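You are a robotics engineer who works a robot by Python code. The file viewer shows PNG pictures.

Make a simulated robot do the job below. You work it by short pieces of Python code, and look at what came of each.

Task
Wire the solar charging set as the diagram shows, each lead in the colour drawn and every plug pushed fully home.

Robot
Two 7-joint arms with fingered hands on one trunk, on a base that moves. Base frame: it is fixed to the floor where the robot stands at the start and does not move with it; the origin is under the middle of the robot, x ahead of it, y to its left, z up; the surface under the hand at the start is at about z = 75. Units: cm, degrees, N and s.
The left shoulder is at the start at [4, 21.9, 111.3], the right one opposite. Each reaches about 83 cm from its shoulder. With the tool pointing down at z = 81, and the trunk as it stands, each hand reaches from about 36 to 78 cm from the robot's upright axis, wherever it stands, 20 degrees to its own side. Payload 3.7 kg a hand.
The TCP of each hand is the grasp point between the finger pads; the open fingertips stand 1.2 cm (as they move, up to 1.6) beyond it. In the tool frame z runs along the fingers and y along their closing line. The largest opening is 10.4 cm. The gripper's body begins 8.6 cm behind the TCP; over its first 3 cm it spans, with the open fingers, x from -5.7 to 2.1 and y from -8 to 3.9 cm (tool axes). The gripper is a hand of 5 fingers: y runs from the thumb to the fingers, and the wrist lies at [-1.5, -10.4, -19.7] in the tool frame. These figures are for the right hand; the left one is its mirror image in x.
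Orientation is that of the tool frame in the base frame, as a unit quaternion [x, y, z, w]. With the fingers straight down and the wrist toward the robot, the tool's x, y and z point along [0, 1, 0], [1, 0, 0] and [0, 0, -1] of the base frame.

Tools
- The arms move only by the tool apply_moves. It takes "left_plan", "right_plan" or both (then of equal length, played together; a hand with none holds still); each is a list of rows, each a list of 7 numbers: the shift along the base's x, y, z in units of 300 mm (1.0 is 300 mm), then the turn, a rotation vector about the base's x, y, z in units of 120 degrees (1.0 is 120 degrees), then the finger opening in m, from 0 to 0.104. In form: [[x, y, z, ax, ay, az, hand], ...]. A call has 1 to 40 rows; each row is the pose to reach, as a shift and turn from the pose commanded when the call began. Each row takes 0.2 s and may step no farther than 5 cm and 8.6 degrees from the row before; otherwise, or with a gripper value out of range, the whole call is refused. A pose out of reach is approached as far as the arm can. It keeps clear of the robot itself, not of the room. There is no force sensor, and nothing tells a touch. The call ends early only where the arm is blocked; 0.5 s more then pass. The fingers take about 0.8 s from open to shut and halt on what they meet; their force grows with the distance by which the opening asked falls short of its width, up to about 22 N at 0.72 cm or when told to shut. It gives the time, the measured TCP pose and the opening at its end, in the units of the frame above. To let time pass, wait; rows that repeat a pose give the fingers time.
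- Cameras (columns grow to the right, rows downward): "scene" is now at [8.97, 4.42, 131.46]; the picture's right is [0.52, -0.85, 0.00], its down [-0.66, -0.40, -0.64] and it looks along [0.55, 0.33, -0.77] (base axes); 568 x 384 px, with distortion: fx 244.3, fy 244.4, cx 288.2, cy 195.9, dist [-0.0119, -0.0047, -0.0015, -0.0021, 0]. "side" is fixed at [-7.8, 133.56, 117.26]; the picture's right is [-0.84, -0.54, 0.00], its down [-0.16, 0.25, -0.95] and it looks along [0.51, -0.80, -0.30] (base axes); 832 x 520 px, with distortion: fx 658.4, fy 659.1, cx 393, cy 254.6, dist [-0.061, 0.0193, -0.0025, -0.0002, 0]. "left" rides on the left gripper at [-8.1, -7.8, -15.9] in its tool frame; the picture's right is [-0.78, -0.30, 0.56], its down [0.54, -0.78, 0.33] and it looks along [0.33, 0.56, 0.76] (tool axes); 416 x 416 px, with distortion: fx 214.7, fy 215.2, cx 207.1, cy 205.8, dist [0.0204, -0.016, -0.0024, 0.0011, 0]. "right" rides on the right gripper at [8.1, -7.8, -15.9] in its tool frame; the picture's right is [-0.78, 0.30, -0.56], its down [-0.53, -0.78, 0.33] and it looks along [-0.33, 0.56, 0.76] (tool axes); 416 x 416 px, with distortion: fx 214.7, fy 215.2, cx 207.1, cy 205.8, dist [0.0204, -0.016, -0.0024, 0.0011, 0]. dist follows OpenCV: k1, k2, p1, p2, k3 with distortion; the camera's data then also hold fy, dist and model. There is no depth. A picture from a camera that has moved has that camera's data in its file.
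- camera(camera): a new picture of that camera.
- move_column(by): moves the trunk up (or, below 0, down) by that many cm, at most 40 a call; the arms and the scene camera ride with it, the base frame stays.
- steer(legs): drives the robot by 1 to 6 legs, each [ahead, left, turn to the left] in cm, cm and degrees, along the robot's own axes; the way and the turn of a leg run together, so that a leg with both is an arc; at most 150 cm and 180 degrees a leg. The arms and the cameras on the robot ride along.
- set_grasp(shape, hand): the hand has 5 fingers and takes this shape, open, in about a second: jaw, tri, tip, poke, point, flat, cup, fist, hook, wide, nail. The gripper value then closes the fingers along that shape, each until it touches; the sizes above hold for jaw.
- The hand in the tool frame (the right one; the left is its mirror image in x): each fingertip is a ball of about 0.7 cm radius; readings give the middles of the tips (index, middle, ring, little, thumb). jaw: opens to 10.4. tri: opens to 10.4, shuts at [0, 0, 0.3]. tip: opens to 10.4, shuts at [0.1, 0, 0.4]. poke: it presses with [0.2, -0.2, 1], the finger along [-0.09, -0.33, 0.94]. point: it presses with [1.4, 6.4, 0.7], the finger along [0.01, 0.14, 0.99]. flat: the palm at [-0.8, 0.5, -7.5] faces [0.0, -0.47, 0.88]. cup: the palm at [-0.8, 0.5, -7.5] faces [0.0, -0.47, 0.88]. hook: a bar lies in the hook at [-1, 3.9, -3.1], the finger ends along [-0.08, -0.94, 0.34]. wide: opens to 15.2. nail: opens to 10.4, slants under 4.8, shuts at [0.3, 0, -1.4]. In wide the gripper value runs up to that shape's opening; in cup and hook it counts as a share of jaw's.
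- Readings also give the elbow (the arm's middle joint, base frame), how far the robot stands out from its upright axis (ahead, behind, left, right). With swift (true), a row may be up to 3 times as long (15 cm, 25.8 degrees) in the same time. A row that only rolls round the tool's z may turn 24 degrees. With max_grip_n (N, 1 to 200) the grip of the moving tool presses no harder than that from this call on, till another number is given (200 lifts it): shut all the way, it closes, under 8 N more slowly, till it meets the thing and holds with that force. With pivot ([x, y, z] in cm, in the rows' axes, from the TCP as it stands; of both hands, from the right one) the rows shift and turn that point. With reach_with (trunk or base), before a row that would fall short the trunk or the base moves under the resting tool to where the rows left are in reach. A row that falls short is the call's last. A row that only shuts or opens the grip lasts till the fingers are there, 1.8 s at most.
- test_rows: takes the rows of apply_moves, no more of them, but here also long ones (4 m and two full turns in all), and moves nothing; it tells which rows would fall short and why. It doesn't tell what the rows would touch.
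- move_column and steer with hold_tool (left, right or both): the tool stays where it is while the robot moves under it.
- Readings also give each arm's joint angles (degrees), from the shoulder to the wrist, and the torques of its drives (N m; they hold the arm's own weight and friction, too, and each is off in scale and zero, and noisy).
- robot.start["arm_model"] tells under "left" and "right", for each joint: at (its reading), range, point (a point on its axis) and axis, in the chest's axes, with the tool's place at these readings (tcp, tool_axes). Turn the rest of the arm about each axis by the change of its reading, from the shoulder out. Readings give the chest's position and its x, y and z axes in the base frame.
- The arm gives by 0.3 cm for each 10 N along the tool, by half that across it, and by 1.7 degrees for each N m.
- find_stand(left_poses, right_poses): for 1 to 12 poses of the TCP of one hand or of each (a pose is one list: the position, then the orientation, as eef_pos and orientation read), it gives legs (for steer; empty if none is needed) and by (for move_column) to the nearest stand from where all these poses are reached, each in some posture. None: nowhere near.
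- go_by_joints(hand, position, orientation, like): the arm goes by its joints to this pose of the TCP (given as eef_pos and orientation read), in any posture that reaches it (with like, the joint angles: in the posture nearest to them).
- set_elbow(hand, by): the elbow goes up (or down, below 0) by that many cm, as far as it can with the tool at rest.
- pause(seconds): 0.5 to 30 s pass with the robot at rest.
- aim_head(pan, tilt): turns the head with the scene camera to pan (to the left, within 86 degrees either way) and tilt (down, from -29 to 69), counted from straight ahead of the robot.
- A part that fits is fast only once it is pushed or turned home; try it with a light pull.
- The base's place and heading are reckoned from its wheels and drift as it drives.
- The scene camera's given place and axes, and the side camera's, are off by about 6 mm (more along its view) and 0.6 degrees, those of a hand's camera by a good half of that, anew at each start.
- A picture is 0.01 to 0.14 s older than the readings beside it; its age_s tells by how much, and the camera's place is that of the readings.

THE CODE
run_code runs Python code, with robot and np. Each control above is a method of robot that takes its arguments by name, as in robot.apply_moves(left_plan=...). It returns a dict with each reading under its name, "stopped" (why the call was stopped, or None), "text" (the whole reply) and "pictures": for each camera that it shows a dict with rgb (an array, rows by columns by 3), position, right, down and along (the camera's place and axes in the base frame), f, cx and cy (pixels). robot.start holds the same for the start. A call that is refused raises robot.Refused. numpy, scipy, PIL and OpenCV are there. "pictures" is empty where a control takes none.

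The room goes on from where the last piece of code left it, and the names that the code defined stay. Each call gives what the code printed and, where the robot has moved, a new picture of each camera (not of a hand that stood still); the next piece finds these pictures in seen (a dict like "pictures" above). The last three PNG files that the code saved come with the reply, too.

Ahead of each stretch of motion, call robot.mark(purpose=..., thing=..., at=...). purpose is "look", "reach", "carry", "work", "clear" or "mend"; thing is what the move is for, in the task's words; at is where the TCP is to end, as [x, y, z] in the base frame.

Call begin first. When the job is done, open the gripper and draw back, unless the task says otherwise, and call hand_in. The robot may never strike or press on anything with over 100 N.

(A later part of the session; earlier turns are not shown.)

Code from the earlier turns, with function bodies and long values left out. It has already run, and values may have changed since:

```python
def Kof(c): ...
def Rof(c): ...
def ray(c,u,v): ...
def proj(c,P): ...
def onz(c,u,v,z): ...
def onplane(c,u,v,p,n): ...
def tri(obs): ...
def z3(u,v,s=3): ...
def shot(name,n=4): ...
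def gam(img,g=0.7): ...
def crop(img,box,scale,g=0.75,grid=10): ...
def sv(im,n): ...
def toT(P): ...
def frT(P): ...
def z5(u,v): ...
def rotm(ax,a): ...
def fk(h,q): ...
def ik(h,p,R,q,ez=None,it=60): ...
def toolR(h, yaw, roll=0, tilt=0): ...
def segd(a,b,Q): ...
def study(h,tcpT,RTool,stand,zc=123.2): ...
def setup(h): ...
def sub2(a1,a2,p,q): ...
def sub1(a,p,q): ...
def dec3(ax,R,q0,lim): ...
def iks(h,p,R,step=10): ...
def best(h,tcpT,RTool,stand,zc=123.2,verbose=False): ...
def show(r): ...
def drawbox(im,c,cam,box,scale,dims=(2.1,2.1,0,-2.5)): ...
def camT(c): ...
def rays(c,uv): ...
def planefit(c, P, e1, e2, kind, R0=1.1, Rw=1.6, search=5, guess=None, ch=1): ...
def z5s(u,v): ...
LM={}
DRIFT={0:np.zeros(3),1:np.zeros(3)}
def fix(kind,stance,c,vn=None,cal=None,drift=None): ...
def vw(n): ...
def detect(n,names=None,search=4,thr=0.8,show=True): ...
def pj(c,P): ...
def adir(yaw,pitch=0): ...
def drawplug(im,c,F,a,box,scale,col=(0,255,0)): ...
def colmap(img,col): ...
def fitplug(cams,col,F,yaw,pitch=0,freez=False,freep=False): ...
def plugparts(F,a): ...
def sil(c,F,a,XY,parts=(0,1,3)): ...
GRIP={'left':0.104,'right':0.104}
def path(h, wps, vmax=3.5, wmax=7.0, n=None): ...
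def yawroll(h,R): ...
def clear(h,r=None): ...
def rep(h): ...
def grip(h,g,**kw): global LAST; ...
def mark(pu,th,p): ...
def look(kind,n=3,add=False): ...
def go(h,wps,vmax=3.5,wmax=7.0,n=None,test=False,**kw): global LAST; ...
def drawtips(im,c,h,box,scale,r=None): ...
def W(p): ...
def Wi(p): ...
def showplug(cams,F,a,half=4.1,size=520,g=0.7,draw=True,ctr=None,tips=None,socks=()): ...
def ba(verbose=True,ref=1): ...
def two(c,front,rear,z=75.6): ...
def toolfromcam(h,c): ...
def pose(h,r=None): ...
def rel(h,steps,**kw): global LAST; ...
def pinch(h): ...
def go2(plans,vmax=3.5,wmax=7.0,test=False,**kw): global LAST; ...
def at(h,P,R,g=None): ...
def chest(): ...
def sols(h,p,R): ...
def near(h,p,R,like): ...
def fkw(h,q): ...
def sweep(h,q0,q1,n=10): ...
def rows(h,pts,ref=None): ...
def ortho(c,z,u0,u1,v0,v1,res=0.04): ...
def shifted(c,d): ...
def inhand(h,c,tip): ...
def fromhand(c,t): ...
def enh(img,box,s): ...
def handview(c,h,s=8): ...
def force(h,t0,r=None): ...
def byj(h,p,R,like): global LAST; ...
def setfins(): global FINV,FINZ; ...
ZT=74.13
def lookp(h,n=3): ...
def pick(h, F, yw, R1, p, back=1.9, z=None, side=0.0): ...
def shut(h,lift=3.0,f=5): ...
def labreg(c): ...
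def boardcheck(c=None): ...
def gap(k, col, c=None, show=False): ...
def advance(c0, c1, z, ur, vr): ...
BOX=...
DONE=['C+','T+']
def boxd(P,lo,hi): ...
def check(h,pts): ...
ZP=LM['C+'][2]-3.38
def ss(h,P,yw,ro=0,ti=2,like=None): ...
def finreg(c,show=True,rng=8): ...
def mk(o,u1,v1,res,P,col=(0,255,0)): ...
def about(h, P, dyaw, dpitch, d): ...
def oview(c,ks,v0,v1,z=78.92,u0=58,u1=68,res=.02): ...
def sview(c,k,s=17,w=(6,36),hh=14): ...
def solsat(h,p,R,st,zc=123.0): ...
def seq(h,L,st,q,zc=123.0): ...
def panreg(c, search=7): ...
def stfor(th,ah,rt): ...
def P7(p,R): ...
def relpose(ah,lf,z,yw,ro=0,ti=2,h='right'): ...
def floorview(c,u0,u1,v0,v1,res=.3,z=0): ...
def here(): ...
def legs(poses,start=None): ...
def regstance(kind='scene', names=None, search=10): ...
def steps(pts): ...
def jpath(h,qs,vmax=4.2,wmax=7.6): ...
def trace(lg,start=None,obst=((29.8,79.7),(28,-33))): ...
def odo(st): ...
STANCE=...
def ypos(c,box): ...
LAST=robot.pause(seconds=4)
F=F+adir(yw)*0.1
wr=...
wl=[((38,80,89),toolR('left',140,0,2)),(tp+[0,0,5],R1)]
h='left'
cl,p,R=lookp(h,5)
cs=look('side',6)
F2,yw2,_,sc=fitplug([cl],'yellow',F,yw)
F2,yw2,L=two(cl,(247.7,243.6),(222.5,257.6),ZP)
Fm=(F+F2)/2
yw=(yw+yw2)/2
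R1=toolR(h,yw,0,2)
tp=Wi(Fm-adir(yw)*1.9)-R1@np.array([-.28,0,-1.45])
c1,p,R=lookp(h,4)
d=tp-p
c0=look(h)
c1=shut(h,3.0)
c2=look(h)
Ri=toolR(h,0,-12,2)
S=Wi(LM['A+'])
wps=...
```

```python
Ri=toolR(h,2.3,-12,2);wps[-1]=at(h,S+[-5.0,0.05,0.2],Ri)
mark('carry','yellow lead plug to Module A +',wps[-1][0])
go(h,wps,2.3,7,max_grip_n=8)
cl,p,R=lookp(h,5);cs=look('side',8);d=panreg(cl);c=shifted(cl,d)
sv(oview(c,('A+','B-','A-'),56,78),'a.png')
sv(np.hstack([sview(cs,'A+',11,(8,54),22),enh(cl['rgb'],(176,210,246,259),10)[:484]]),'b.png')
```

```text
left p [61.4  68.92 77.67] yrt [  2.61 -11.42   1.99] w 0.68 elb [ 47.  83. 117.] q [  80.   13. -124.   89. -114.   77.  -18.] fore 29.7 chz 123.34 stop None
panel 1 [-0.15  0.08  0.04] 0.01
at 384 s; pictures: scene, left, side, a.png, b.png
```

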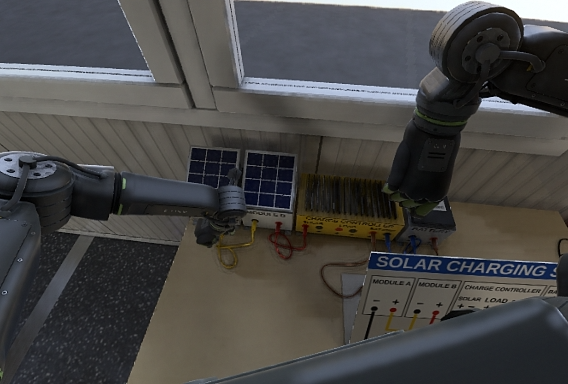

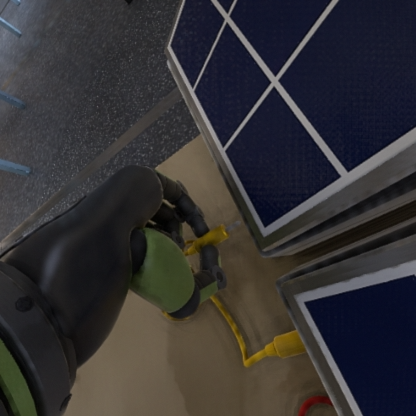

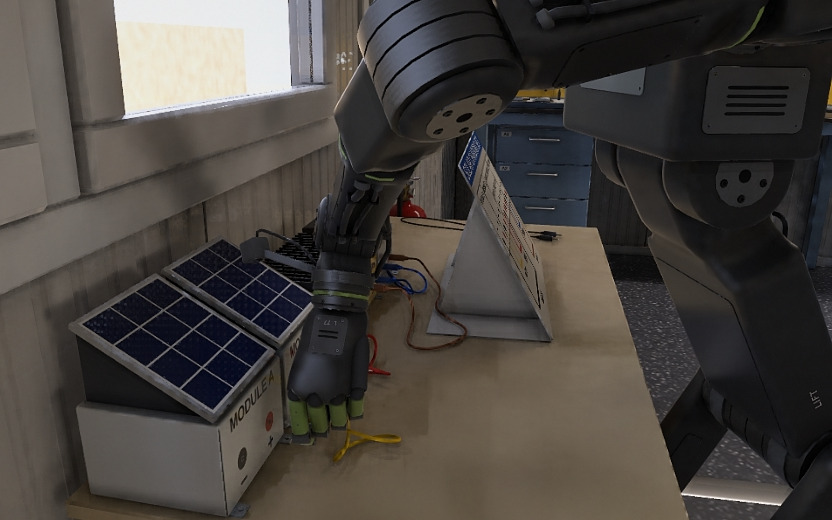

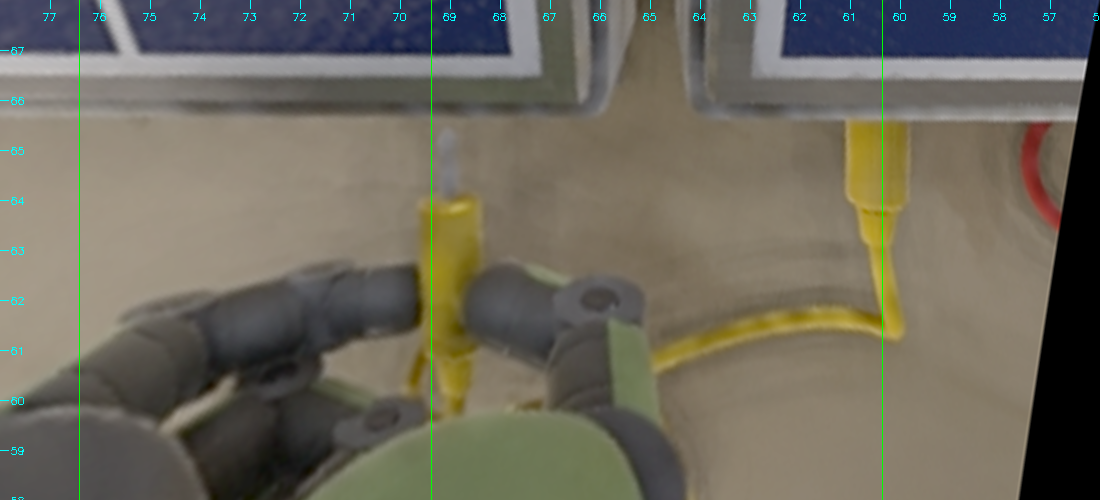

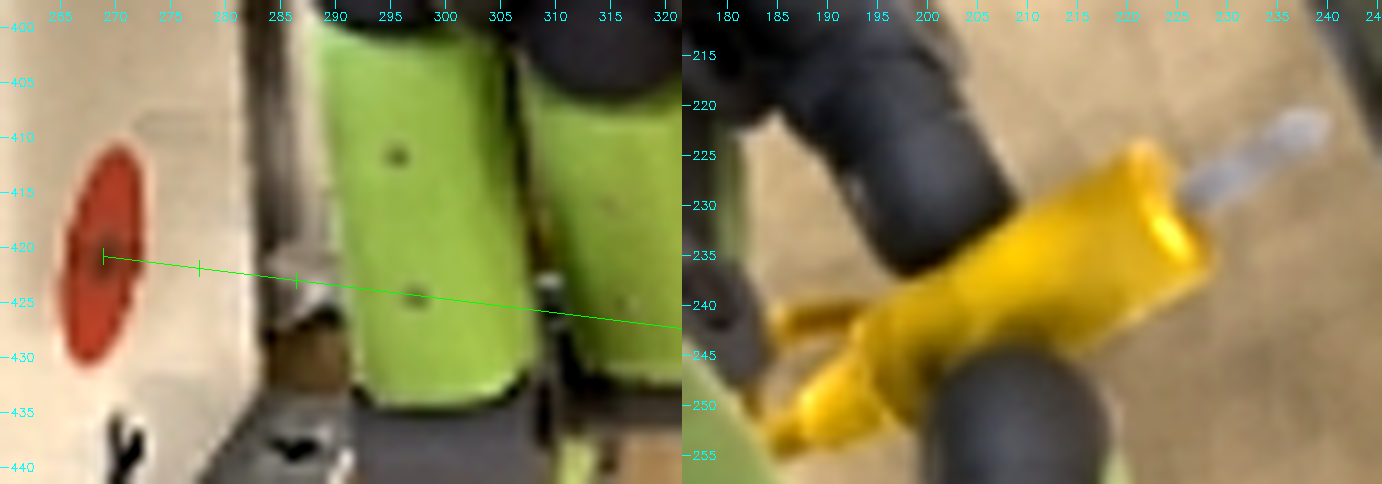

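```python
T_,e=tri([(c,239.8,221.6),(cs,283.8,421.6)]);print(T_,e,T_-LM['A+'])
d=LM['A+']-T_+[-0.62,0.04,0]
mark('work','yellow plug into Module A +',p+d+[2,0,0])
rel(h,[d*.6,d]);T0=np.array(LAST['left_joint torques'])
c1=look(h,5);s1=look('side',8);c1=shifted(c1,panreg(c1))
sv(oview(c1,('A+','B-','A-'),56,78),'a.png')
sv(np.hstack([sview(s1,'A+',11,(8,54),22),enh(c1['rgb'],(176,210,246,259),10)[:484]]),'b.png')
```

```text
[65.41 69.07 78.87] [0.02 0.02] [-1.6  -0.3  -0.06]
left p [62.34 69.25 77.9 ] yrt [  2.73 -11.43   2.04] w 0.68 elb [ 47.  83. 117.] q [  80.   13. -124.   87. -113.   77.  -20.] fore 30.2 chz 123.34 stop None
   tips [-0.44, 0.97, -1.38] [-0.36, -1.33, -1.47] tq [15.2, -0.32, 5.36, 0.46, -0.09, 0.28, -0.08] t 384.8
panel 2 [-0.23  0.1  -0.02] 0.12
at 385 s; pictures: scene, left, side, a.png, b.png
```

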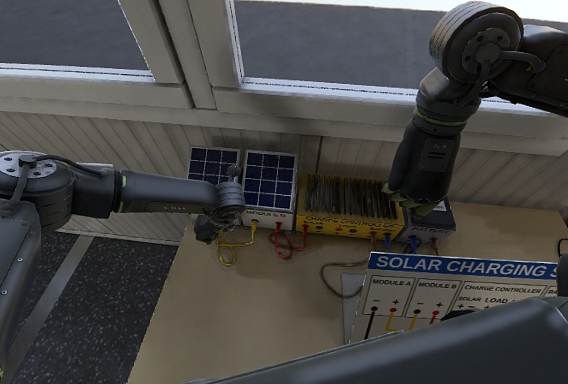

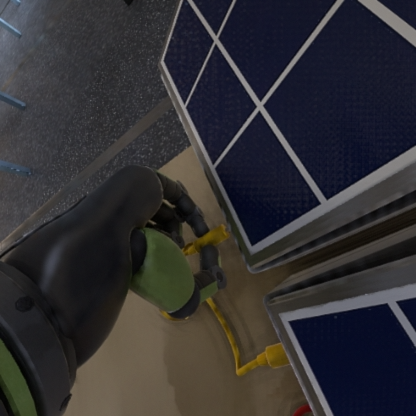

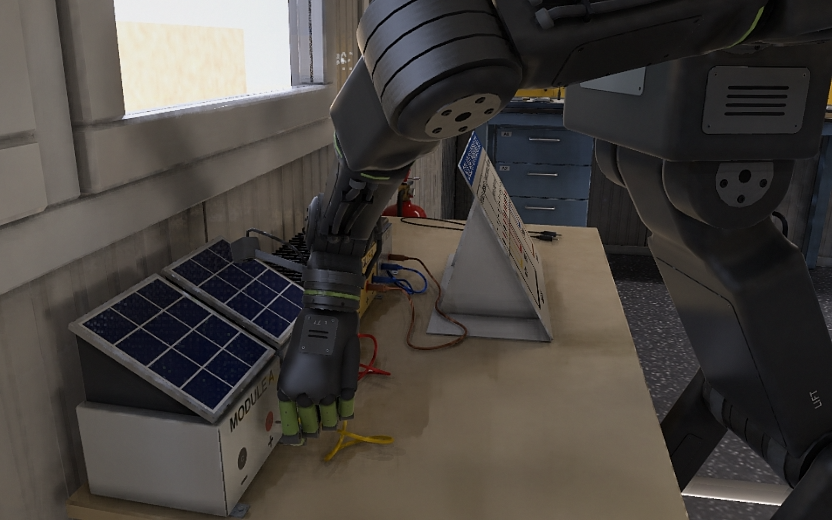

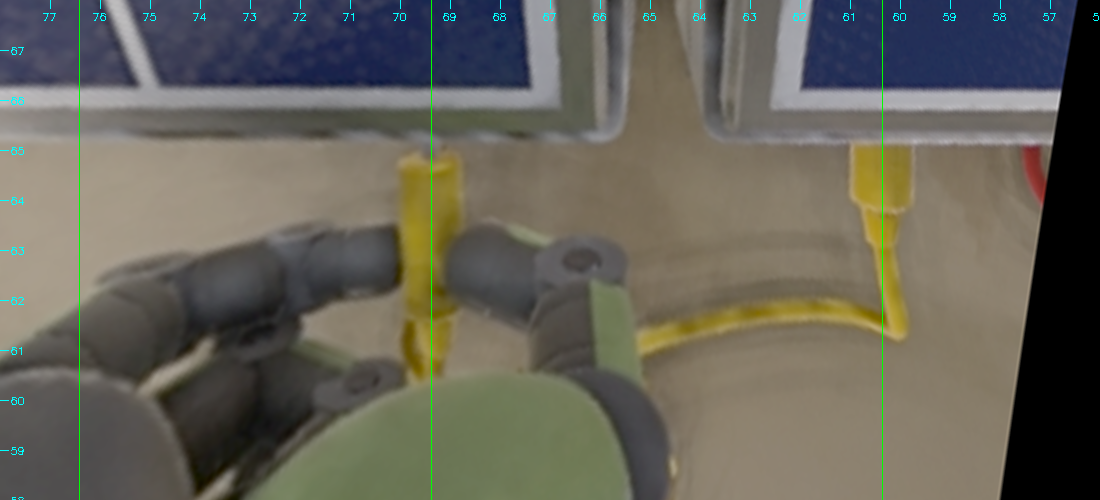

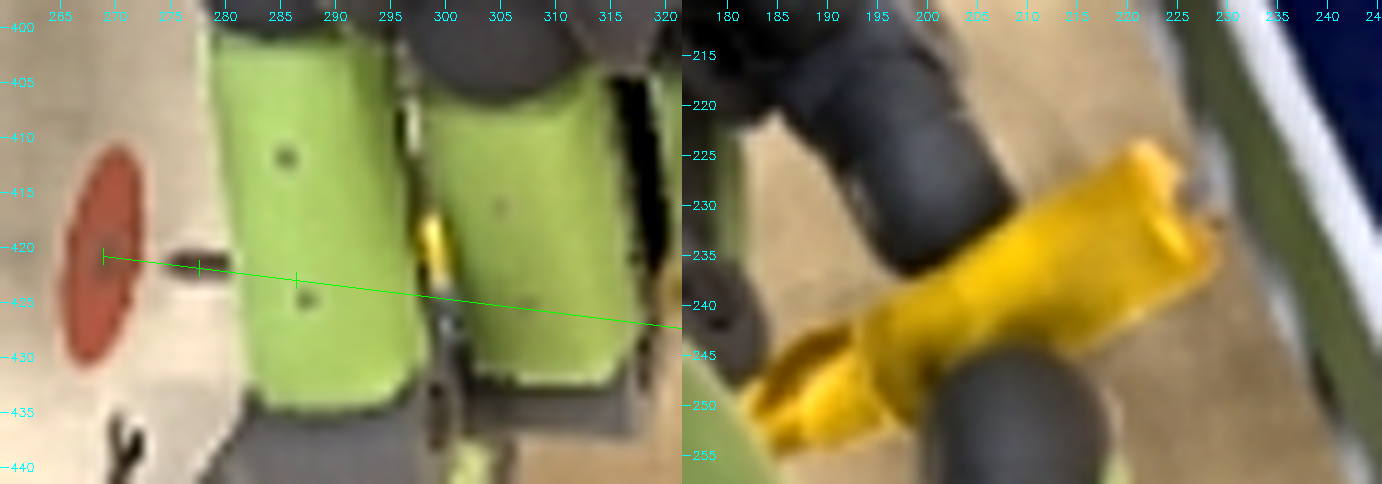

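```python
rel(h,[(0.4,0,0),(0.8,0,0),(1.15,0,0)]);F=force(h,T0);print('F',F)
c2=look(h,3);s2=look('side',6)
if F[0]<4.8:
    rel(h,[(0.45,0,0),(0.85,0,0)]);F=force(h,T0);print('F',F)
c5=look(h,3);s5=look('side',6)
sv(np.hstack([sview(s,'A+',11,(8,54),22) for s in (s2,s5)]),'a.png')
sv(np.hstack([handview(c,h) for c in (c2,c5)]),'b.png')
```

```text
left p [63.4  69.53 77.79] yrt [  2.62 -11.46   1.97] w 0.7 elb [ 47.  83. 116.] q [  79.   13. -122.   85. -113.   78.  -22.] fore 30.8 chz 122.95 stop None
   tips [-0.44, 0.97, -1.38] [-0.36, -1.33, -1.47] tq [15.8, -0.54, 5.89, -0.48, -0.89, 0.03, -0.01] t 385.8
F [ 3.83  0.39 -1.64]
left p [64.   69.22 77.83] yrt [  2.68 -11.42   1.84] w 0.72 elb [ 47.  82. 116.] q [  79.   12. -121.   83. -112.   78.  -24.] fore 30.8 chz 122.96 stop None
   tips [-0.41, 1.02, -1.37] [-0.31, -1.22, -1.49] tq [17.48, -1.03, 7.24, -0.95, -1.5, -0.33, 0.11] t 386.5
F [ 6.98 -0.39 -0.15]
at 387 s; pictures: scene, left, side, a.png, b.png
```

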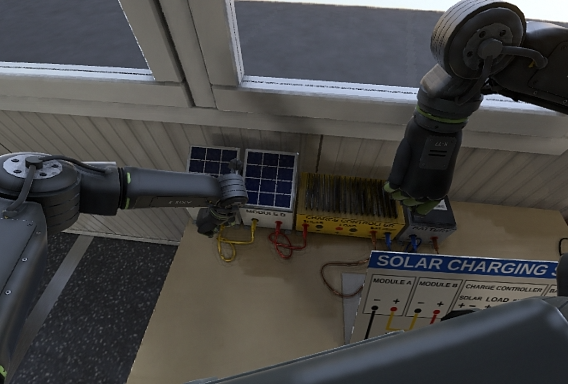

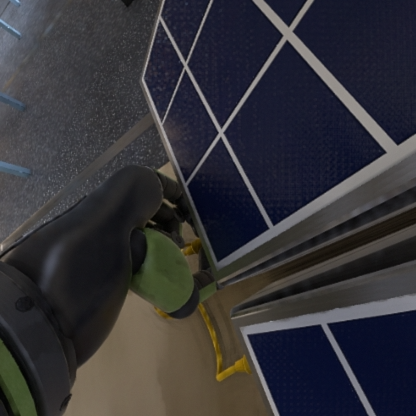

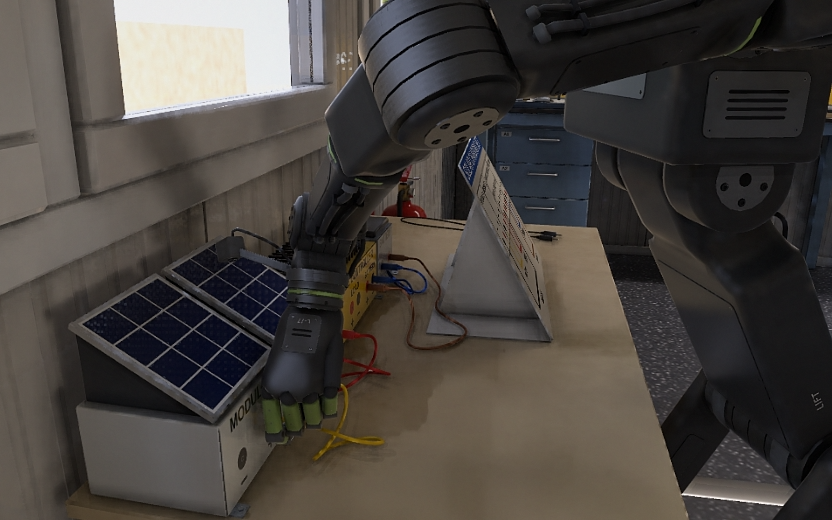

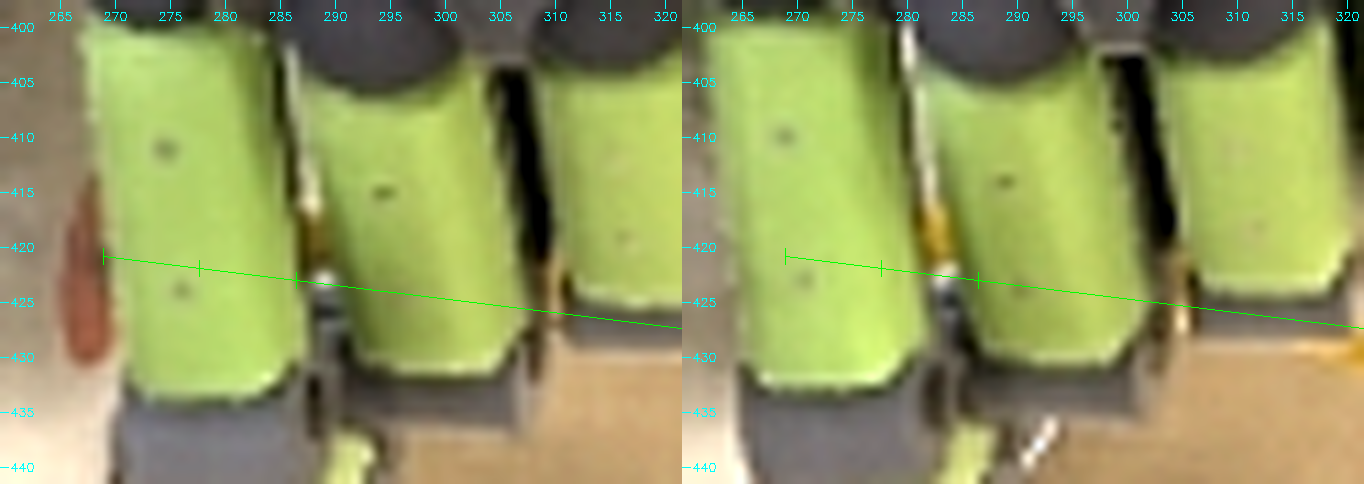

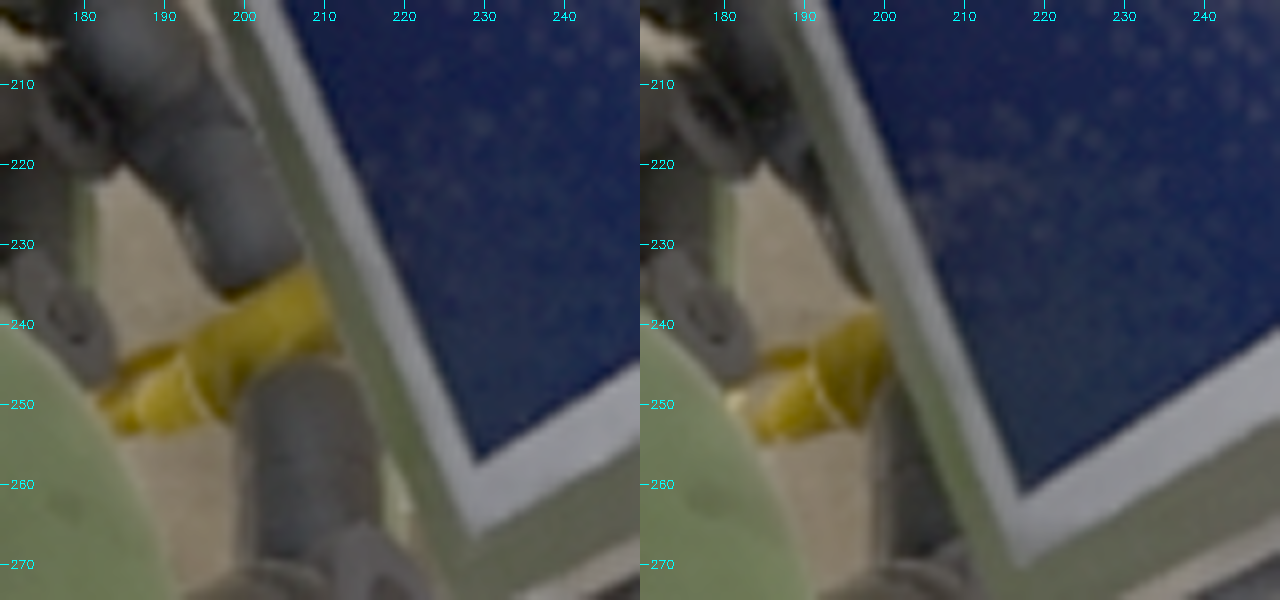

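```python
rel(h,[(-0.4,0,0),(-0.4,0,0,2.0),(-1.2,0,-.03,2.0),(-1.92,0,-.06,2.0)],max_grip_n=5)
c6=look(h,3);s6=look('side',6)
rel(h,[(0,0,0,0.0)],max_grip_n=22);c7=look(h,3)
rel(h,[(0.5,0,.04),(1.0,0,.12),(1.4,0,.2),(1.7,0,.26)]);print('F',force(h,T0))
c8=look(h,3);s8=look('side',8)
sv(np.hstack([sview(s,'A+',11,(8,54),22) for s in (s6,s8)]),'a.png')
sv(np.hstack([handview(c,h,6) for c in (c6,c7,c8)]),'b.png')
```

```text
left p [62.52 69.44 77.85] yrt [  2.53 -11.34   2.06] w 2.04 elb [ 47.  83. 116.] q [  79.   14. -122.   87. -114.   78.  -21.] fore 30.4 chz 122.94 stop None
   tips [-0.28, 1.72, -1.44] [-0.34, -1.79, -1.46] tq [14.9, -0.22, 5.49, 0.29, -0.06, 0.31, -0.12] t 388.4
left p [62.46 69.4  77.93] yrt [  2.63 -11.41   2.06] w 0.45 elb [ 47.  83. 116.] q [  79.   14. -122.   87. -114.   78.  -20.] fore 30.4 chz 122.94 stop None
   tips [-0.38, 0.81, -1.45] [-0.29, -1.06, -1.47] tq [15.43, 0.47, 5.95, 0.38, -0.72, 0.09, 0.03] t 389.7
left p [63.01 69.48 77.71] yrt [  2.53 -11.85   1.17] w 0.0 elb [ 47.  83. 116.] q [  79.   13. -121.   84. -112.   78.  -24.] fore 30.9 chz 122.96 stop None
   tips [-0.44, 0.69, -1.27] [-0.1, -0.94, -1.51] tq [23.08, -2.37, 10.65, -3.95, -4.47, -1.19, 0.6] t 390.9
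F [20.6  -0.17  1.51]
at 391 s; pictures: scene, left, side, a.png, b.png
```

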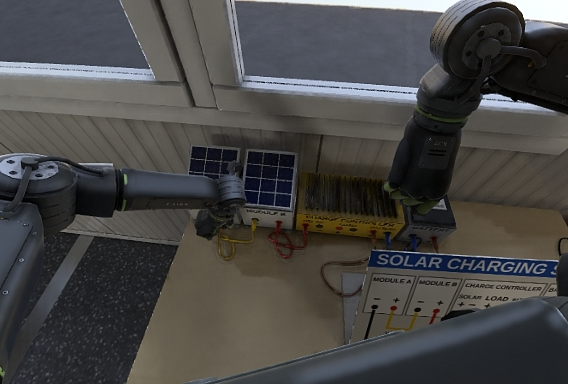

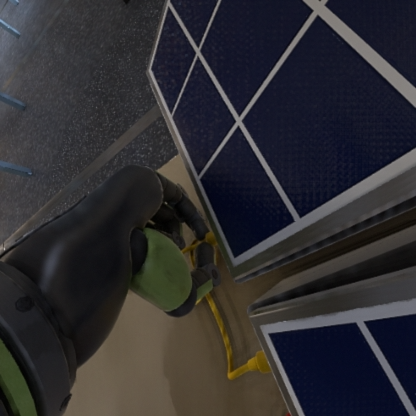

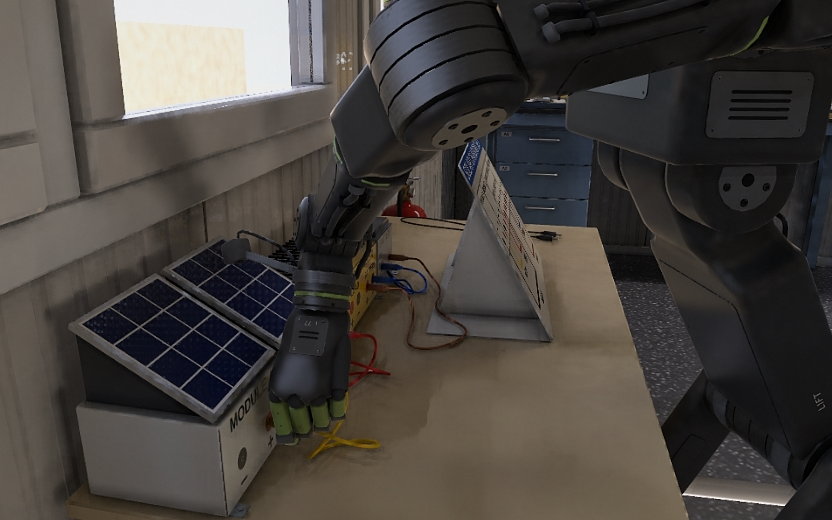

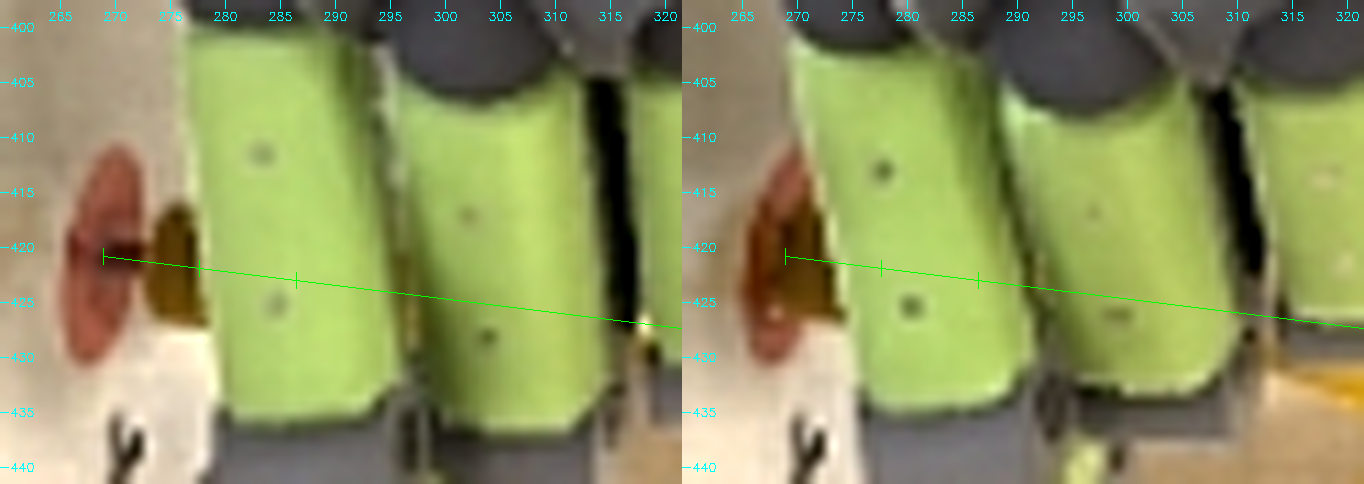

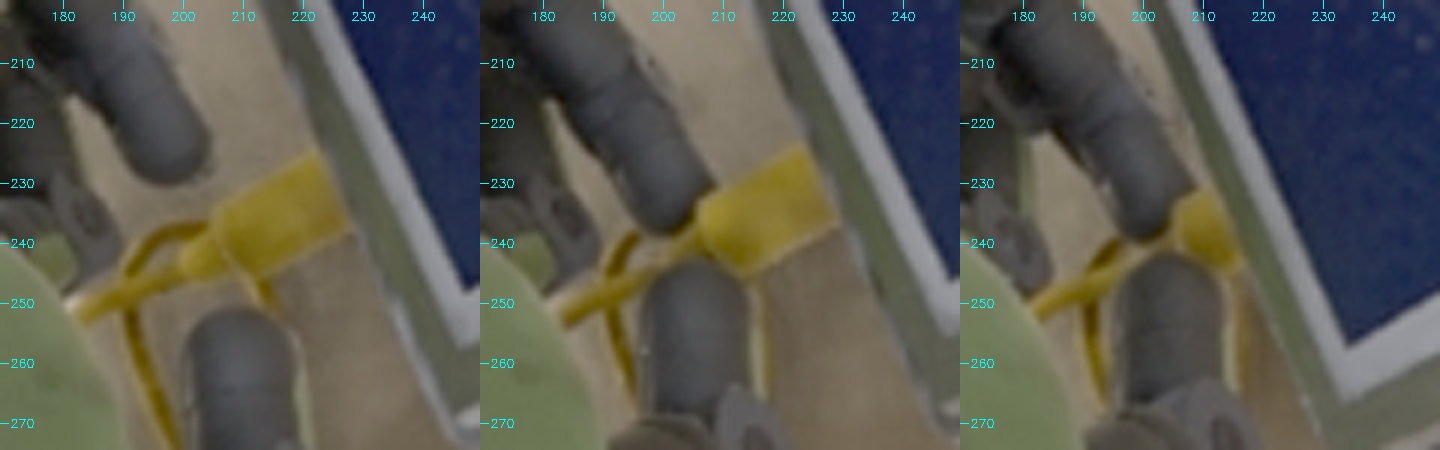

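```python
rel(h,[(0.3,0,0)]);print('F',force(h,T0));s9=look('side',8)
rel(h,[(-0.8,0,-.04),(-1.4,0,-.08),(-1.75,0,-.1)]);print('F',force(h,T0))
p,R=pose(h)
mark('clear','yellow plug in Module A +',p-R[:,2]*5)
rel(h,[(0,0,0,2.0)],max_grip_n=5);DONE.append('A+')
c10=look(h,4);s10=look('side',8)
sv(np.hstack([sview(s,'A+',18,(8,18),14) for s in (s8,s9,s10)]),'a.png')
sv(oview(c10,('A+','B-','A-'),56,78),'b.png')
for st in [(4,-6,0),(0,-13,0),(8,0,-12)]:
    print(st)
    seq('left',[((37.4,-23,74.2),170,0),((36,-15,90),150,0),((36,st[1]+12,110),110,-20),((38,st[1]+22,122),85,-40)],st,np.array([70,40,-110,93,-75,80,54]))
    seq('right',[((36.4,-27,74.2),170,0),((36,-34,90),200,0),((36,st[1]-25,110),245,20),((38,st[1]-24,122),275,40)],st,np.array([70,40,-110,93,-75,80,54]))
```

```text
left p [63.04 69.48 77.7 ] yrt [  2.68 -11.8    1.13] w 0.0 elb [ 47.  82. 116.] q [  79.   13. -121.   84. -112.   78.  -24.] fore 30.9 chz 123.08 stop None
   tips [-0.44, 0.69, -1.27] [-0.1, -0.94, -1.51] tq [24.91, -3.15, 11.97, -4.68, -5.46, -1.71, 0.73] t 391.4
F [25.44 -0.92  1.88]
left p [63.01 69.37 77.95] yrt [  2.29 -11.81   1.92] w 0.0 elb [ 47.  83. 116.] q [  79.   14. -122.   87. -114.   78.  -22.] fore 30.7 chz 122.92 stop None
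   tips [-0.41, 0.63, -1.38] [-0.24, -0.86, -1.53] tq [15.59, -0.96, 5.86, 0.8, 0.19, 0.39, -0.19] t 392.3
F [-1.37 -0.86  2.52]
left p [62.76 69.4  77.95] yrt [  2.24 -11.87   1.8 ] w 2.09 elb [ 47.  83. 116.] q [  79.   14. -122.   87. -114.   78.  -22.] fore 30.7 chz 122.98 stop None
   tips [-0.24, 1.77, -1.37] [-0.15, -1.75, -1.49] tq [15.27, 1.03, 4.99, 0.63, -0.28, 0.33, -0.01] t 393.6
(4, -6, 0)
[ 37. -23.  74.] 170 0 q [  66.   -5. -118.   68.  -77.   26.  142.] elb [ 36.  11. 110.] fore 7.7 marg 18 wr [ 41. -13.  94.] cam [ 31. -14.  90.]
[ 36 -15  90] 150 0 q [  78.   13. -101.   96.  -74.   51.  132.] elb [ 38.  21. 116.] fore 12.5 marg 36 wr [ 43.  -7. 110.] cam [ 33.  -4. 106.]
[ 36   6 110] 110 -20 q [ 98.  37. -81. 119. -61.  96. 106.] elb [ 34.  33. 127.] fore 30.8 marg 19 wr [ 40.   5. 132.] cam [ 35.  14. 128.]
[ 38  16 122] 85 -40 q [125.  55. -85. 123. -57. 106.  69.] elb [ 24.  41. 135.] fore 43.1 marg 9 wr [ 33.  14. 144.] cam [ 34.  24. 139.]
[ 36. -27.  74.] 170 0 q [  58.   60. -108.  101.  -75.   24.  117.] elb [ 23. -55. 113.] fore 31.4 marg 39 wr [ 37. -38.  94.] cam [ 28. -33.  90.]
[ 36 -34  90] 200 0 q [  81.   73. -105.  108.  -60.   64.   91.] elb [ 19. -58. 121.] fore 37.9 marg 36 wr [ 42. -43. 110.] cam [ 32. -44. 106.]
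[ 36 -31 110] 245 20 q [ 117.   60. -104.  122.  -56.   95.   87.] elb [ 24. -55. 131.] fore 40.1 marg 20 wr [ 40. -30. 132.] cam [ 34. -39. 128.]
[ 38 -30 122] 275 40 q [ 142.   57. -104.  123.  -54.  100.   61.] elb [ 20. -54. 137.] fore 50.8 marg 15 wr [ 33. -28. 144.] cam [ 34. -38. 139.]
(0, -13, 0)
[ 37. -23.  74.] 170 0 q [  65.    6. -112.   70.  -73.   31.  129.] elb [ 32.  10. 109.] fore 7.9 marg 29 wr [ 41. -13.  94.] cam [ 31. -14.  90.]
[ 36 -15  90] 150 0 q [ 75.  24. -96.  95. -72.  58. 121.] elb [ 33.  20. 115.] fore 12.5 marg 47 wr [ 43.  -7. 110.] cam [ 33.  -4. 106.]
[ 36  -1 110] 110 -20 q [105.  36. -92. 110. -59.  93.  96.] elb [ 30.  26. 130.] fore 33.1 marg 22 wr [ 40.  -2. 132.] cam [ 35.   7. 128.]
[ 38   9 122] 85 -40 q [ 133.   52. -100.  116.  -59.  100.   61.] elb [ 20.  32. 137.] fore 46.2 marg 15 wr [ 33.   7. 144.] cam [ 34.  17. 139.]
[ 36. -27.  74.] 170 0 q [  67.   46. -116.   96.  -78.   20.  131.] elb [ 25. -57. 113.] fore 31.4 marg 31 wr [ 37. -38.  94.] cam [ 28. -33.  90.]
[ 36 -34  90] 200 0 q [  90.   58. -116.  104.  -55.   56.   97.] elb [ 22. -61. 122.] fore 37.9 marg 31 wr [ 42. -43. 110.] cam [ 32. -44. 106.]
[ 36 -38 110] 245 20 q [ 121.   55. -111.  113.  -56.   93.   81.] elb [ 21. -60. 133.] fore 44.4 marg 22 wr [ 40. -37. 132.] cam [ 34. -46. 128.]
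[ 38 -37 122] 275 40 q [ 139.   54. -107.  116.  -58.   99.   57.] elb [ 18. -60. 138.] fore 54.0 marg 16 wr [ 33. -35. 144.] cam [ 34. -45. 139.]
(8, 0, -12)
[ 37. -23.  74.] 170 0 q [  42.    2.  -83.   74. -122.   47.  158.] elb [ 37.  15. 100.] fore 7.0 marg 14 wr [ 41. -13.  94.] cam [ 31. -14.  90.]
[ 36 -15  90] 150 0 q [  58.   17.  -80.  104. -101.   64.  152.] elb [ 44.  22. 107.] fore 9.7 marg 20 wr [ 43.  -7. 110.] cam [ 33.  -4. 106.]
[ 36  12 110] 110 -20 q [ 78.  47. -55. 136. -60. 106. 128.] elb [ 43.  37. 120.] fore 20.2 marg 8 wr [ 40.  11. 132.] cam [ 35.  20. 128.]
[ 38  22 122] 85 -40 q [130.  70. -77. 136. -45. 113.  85.] elb [ 32.  47. 132.] fore 38.1 marg 2 wr [ 33.  20. 144.] cam [ 34.  30. 139.]
[ 36. -27.  74.] 170 0 q [  63.   55. -111.   95.  -63.   31.  100.] elb [ 19. -50. 113.] fore 31.4 marg 36 wr [ 37. -38.  94.] cam [ 28. -33.  90.]
[ 36 -34  90] 200 0 q [  87.   64. -112.  100.  -56.   70.   81.] elb [ 17. -53. 121.] fore 37.9 marg 35 wr [ 42. -43. 110.] cam [ 32. -44. 106.]
[ 36 -25 110] 245 20 q [ 122.   46. -109.  121.  -53.   88.   82.] elb [ 22. -48. 135.] fore 37.0 marg 23 wr [ 40. -24. 132.] cam [ 34. -33. 128.]
[ 38 -24 122] 275 40 q [ 138.   47. -101.  122.  -52.   94.   57.] elb [ 18. -47. 140.] fore 48.7 marg 21 wr [ 33. -22. 144.] cam [ 34. -32. 139.]
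at 394 s; pictures: scene, left, side, a.png, b.png
```

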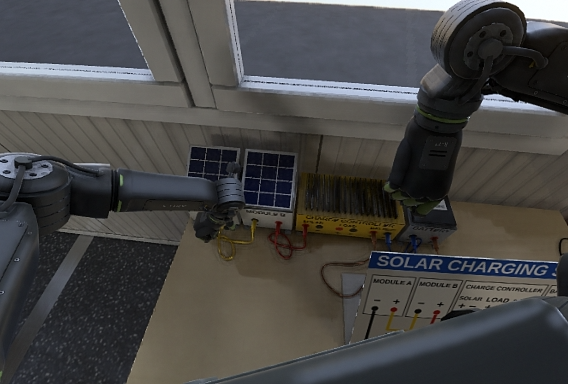

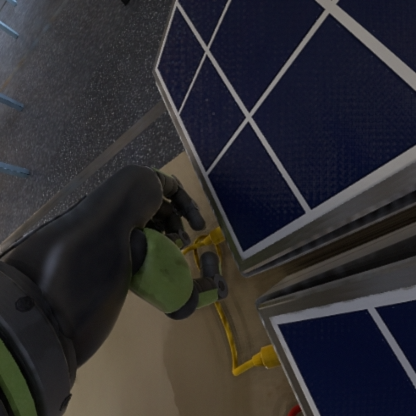

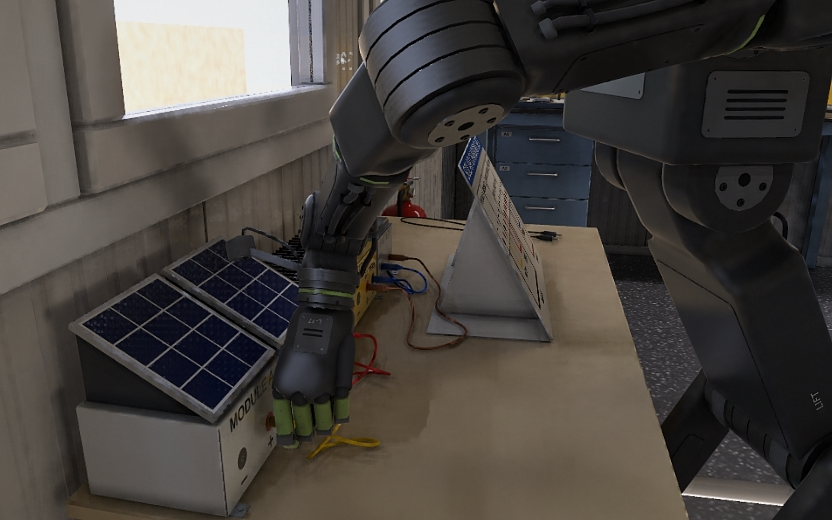

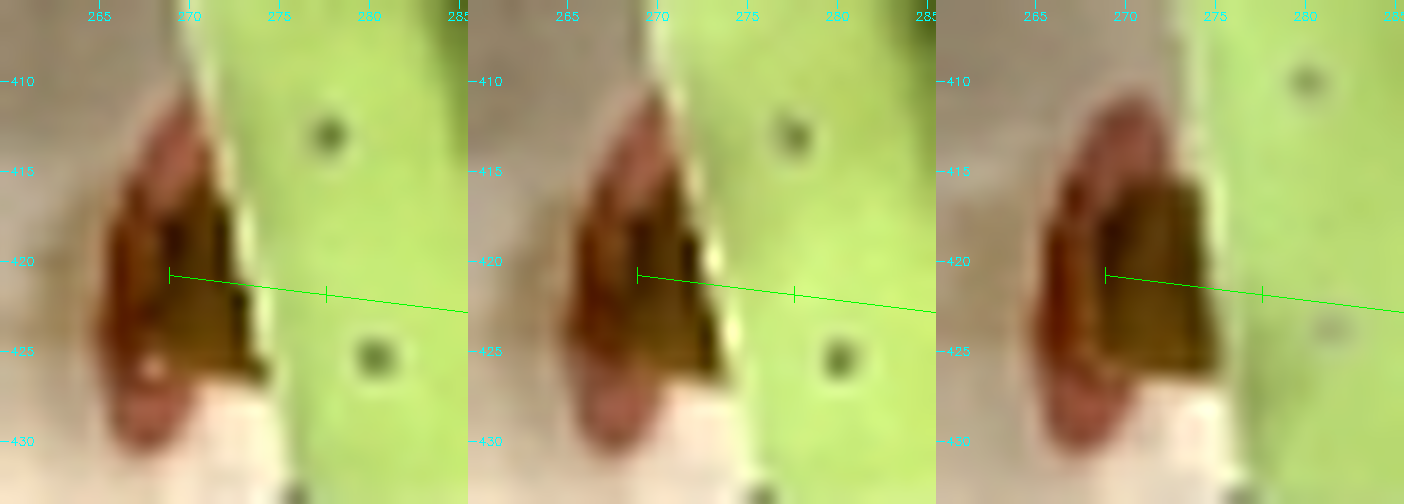

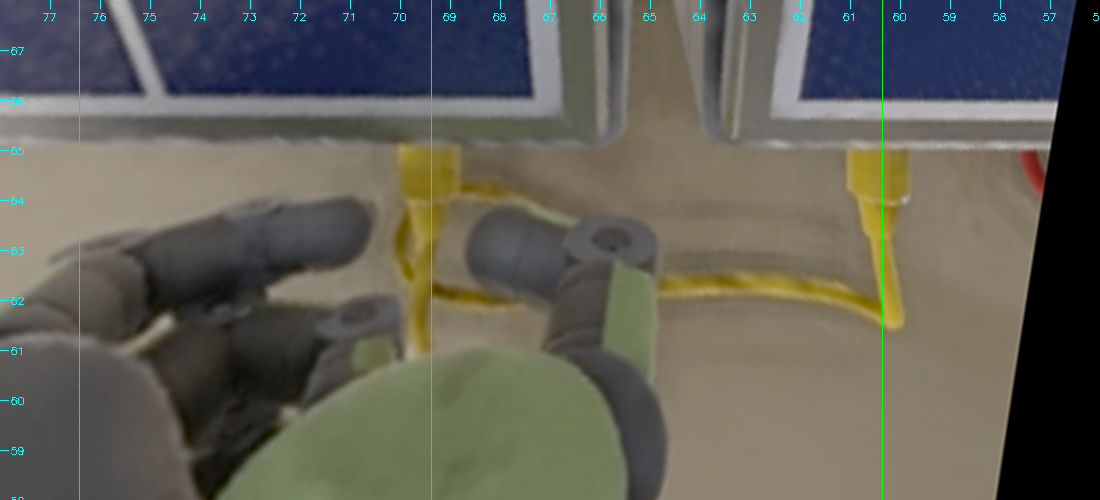

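```python
print(onz(s10,760,483,0),onz(s10,760,505,0))
wl=[(p-R[:,2]*4.5+[-.5,0,0],R),((59,70,92),toolR(h,25,-12,2)),((55,71,103),toolR(h,80,-14,2)),((53,70.5,108),toolR(h,129,-15,2))]
check(h,path(h,wl,3,7.5))
mark('clear','yellow plug in Module A +',wl[-1][0])
go(h,wl,3,7.5)
cs=look('side',8);sv(enh(cs['rgb'],(230,240,450,480),4),'a.png')
lg=legs([odo((-1,-12,0))]);print(lg);m=trace(lg)
```

```text
[-30.67 -46.69   0.  ] [-27.6  -36.29   0.  ]
21 {'modules': (2.0, 'kn1', 0), 'A+': (2.4, 'thtip', 0)}
left p [ 53.07  70.76 108.04] yrt [129.74 -14.8    2.42] w 2.09 elb [ 37.  93. 130.] q [107.  39. -98. 108. -55.  90.  90.] fore 47.8 chz 123.22 stop None
[[-33.8, -53.03, -18.8]]
end [ -1.2 -11.9   0.1] clearance of the legs [5.3]
at 398 s; pictures: scene, left, side, a.png
```

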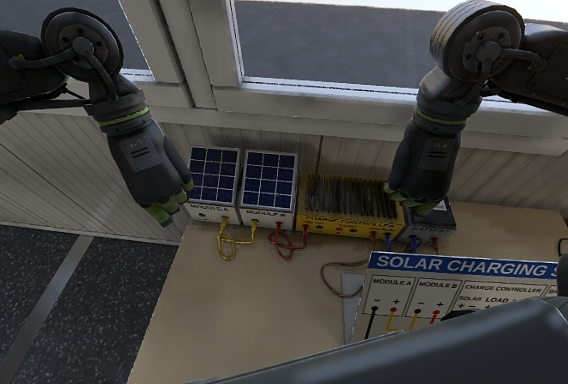

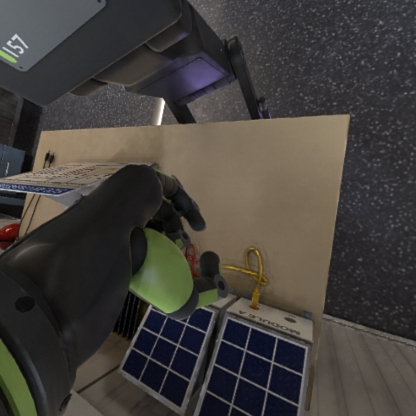

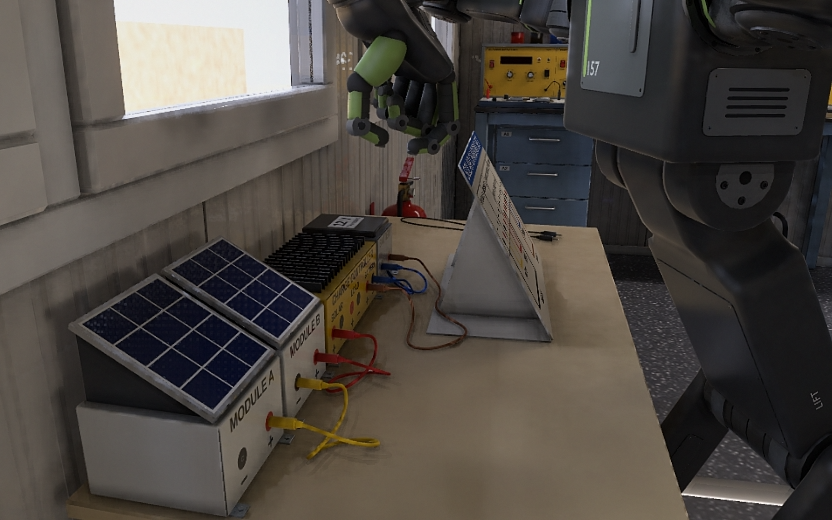

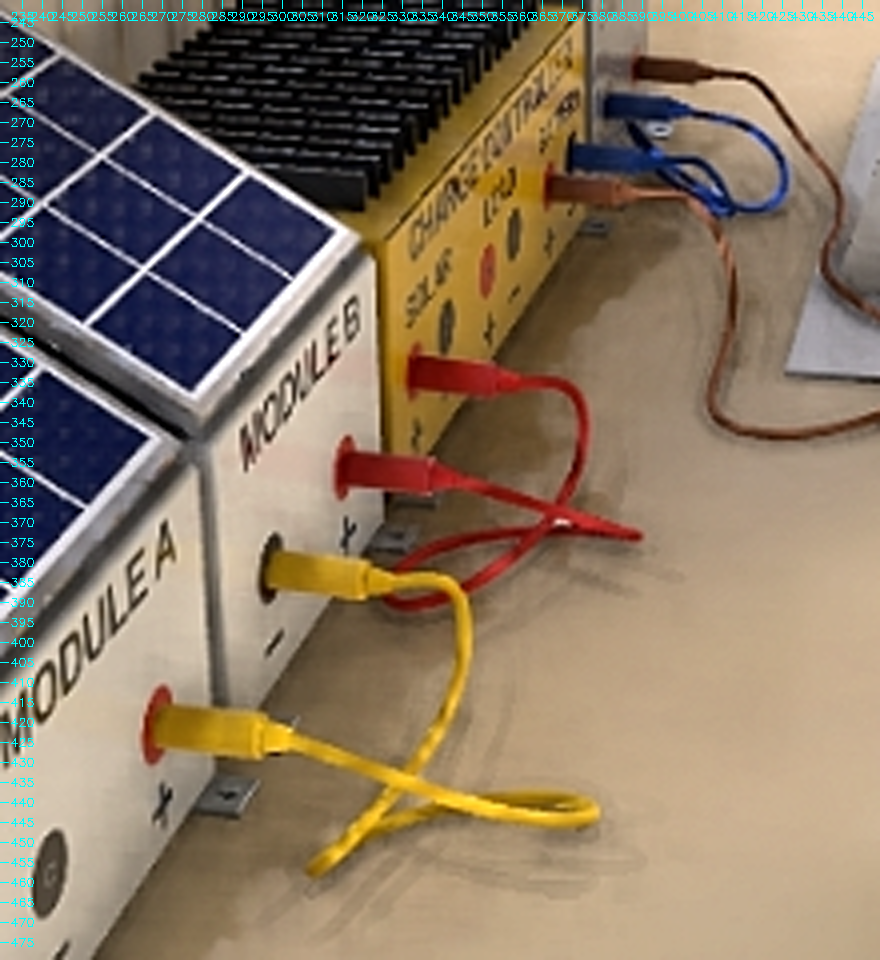

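```python
from PIL import Image
c=look('scene');cs=look('side')
Image.fromarray(c['rgb'].astype(np.uint8)).resize((1136,768),Image.LANCZOS).save('a.png')
Image.fromarray(cs['rgb'].astype(np.uint8)).resize((1248,780),Image.LANCZOS).save('b.png')
print(here(),lg,DRIFT,STANCE,BOX)
```

```text
[23.26 45.69 18.9 ] [[-33.8, -53.03, -18.8]] {0: array([-0.33,  0.05,  0.31]), 1: array([0., 0., 0.]), 2: array([-0.14,  0.2 ,  0.08]), 3: array([-0.78, -0.58, -1.08]), 4: array([ 0.29, -0.16, -0.1 ])} 4 {'battery': ([66.8, 5.9, 75], [81, 17.9, 85.8]), 'ctrl': ([66.85, 19.3, 75], [81, 48.2, 86.3]), 'modules': ([66.95, 49.7, 75], [81, 80, 86.5]), 'mod2': ([72, 49.7, 75], [81, 80, 92]), 'wall': ([81.5, -100, 0], [100, 300, 250])}
at 398 s; pictures: a.png, b.png
```

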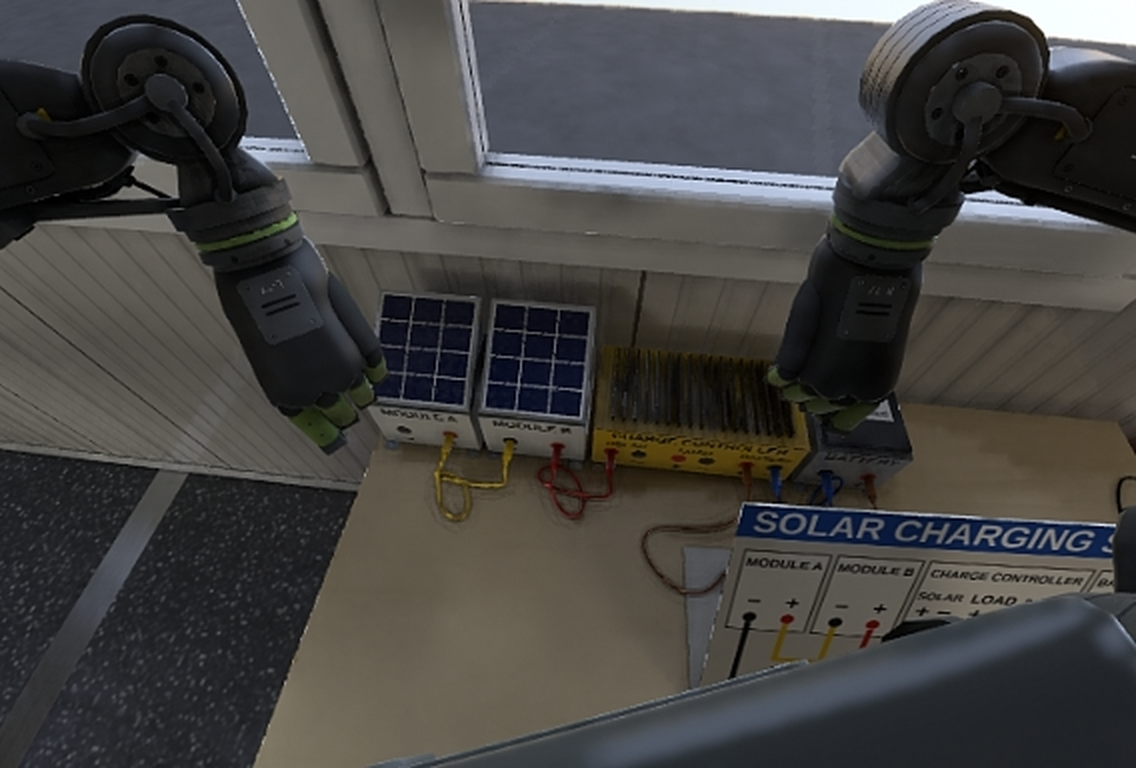

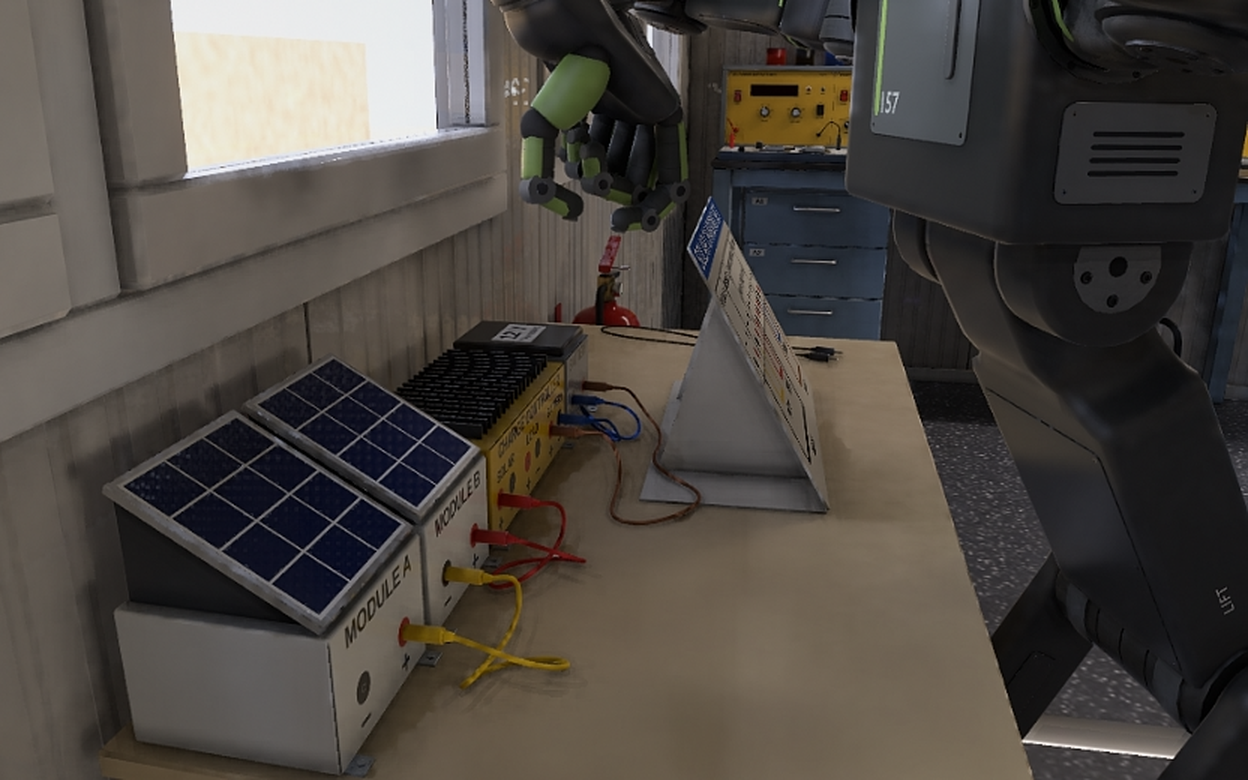

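```python
print(ZP,ZT,GRIP)
print(trace(lg))
```

```text
75.53066908595014 74.13 {'left': 0.02, 'right': 0.02}
end [ -1.2 -11.9   0.1] clearance of the legs [5.3]
5.3
at 398 s; pictures: none, as the robot has not moved
```

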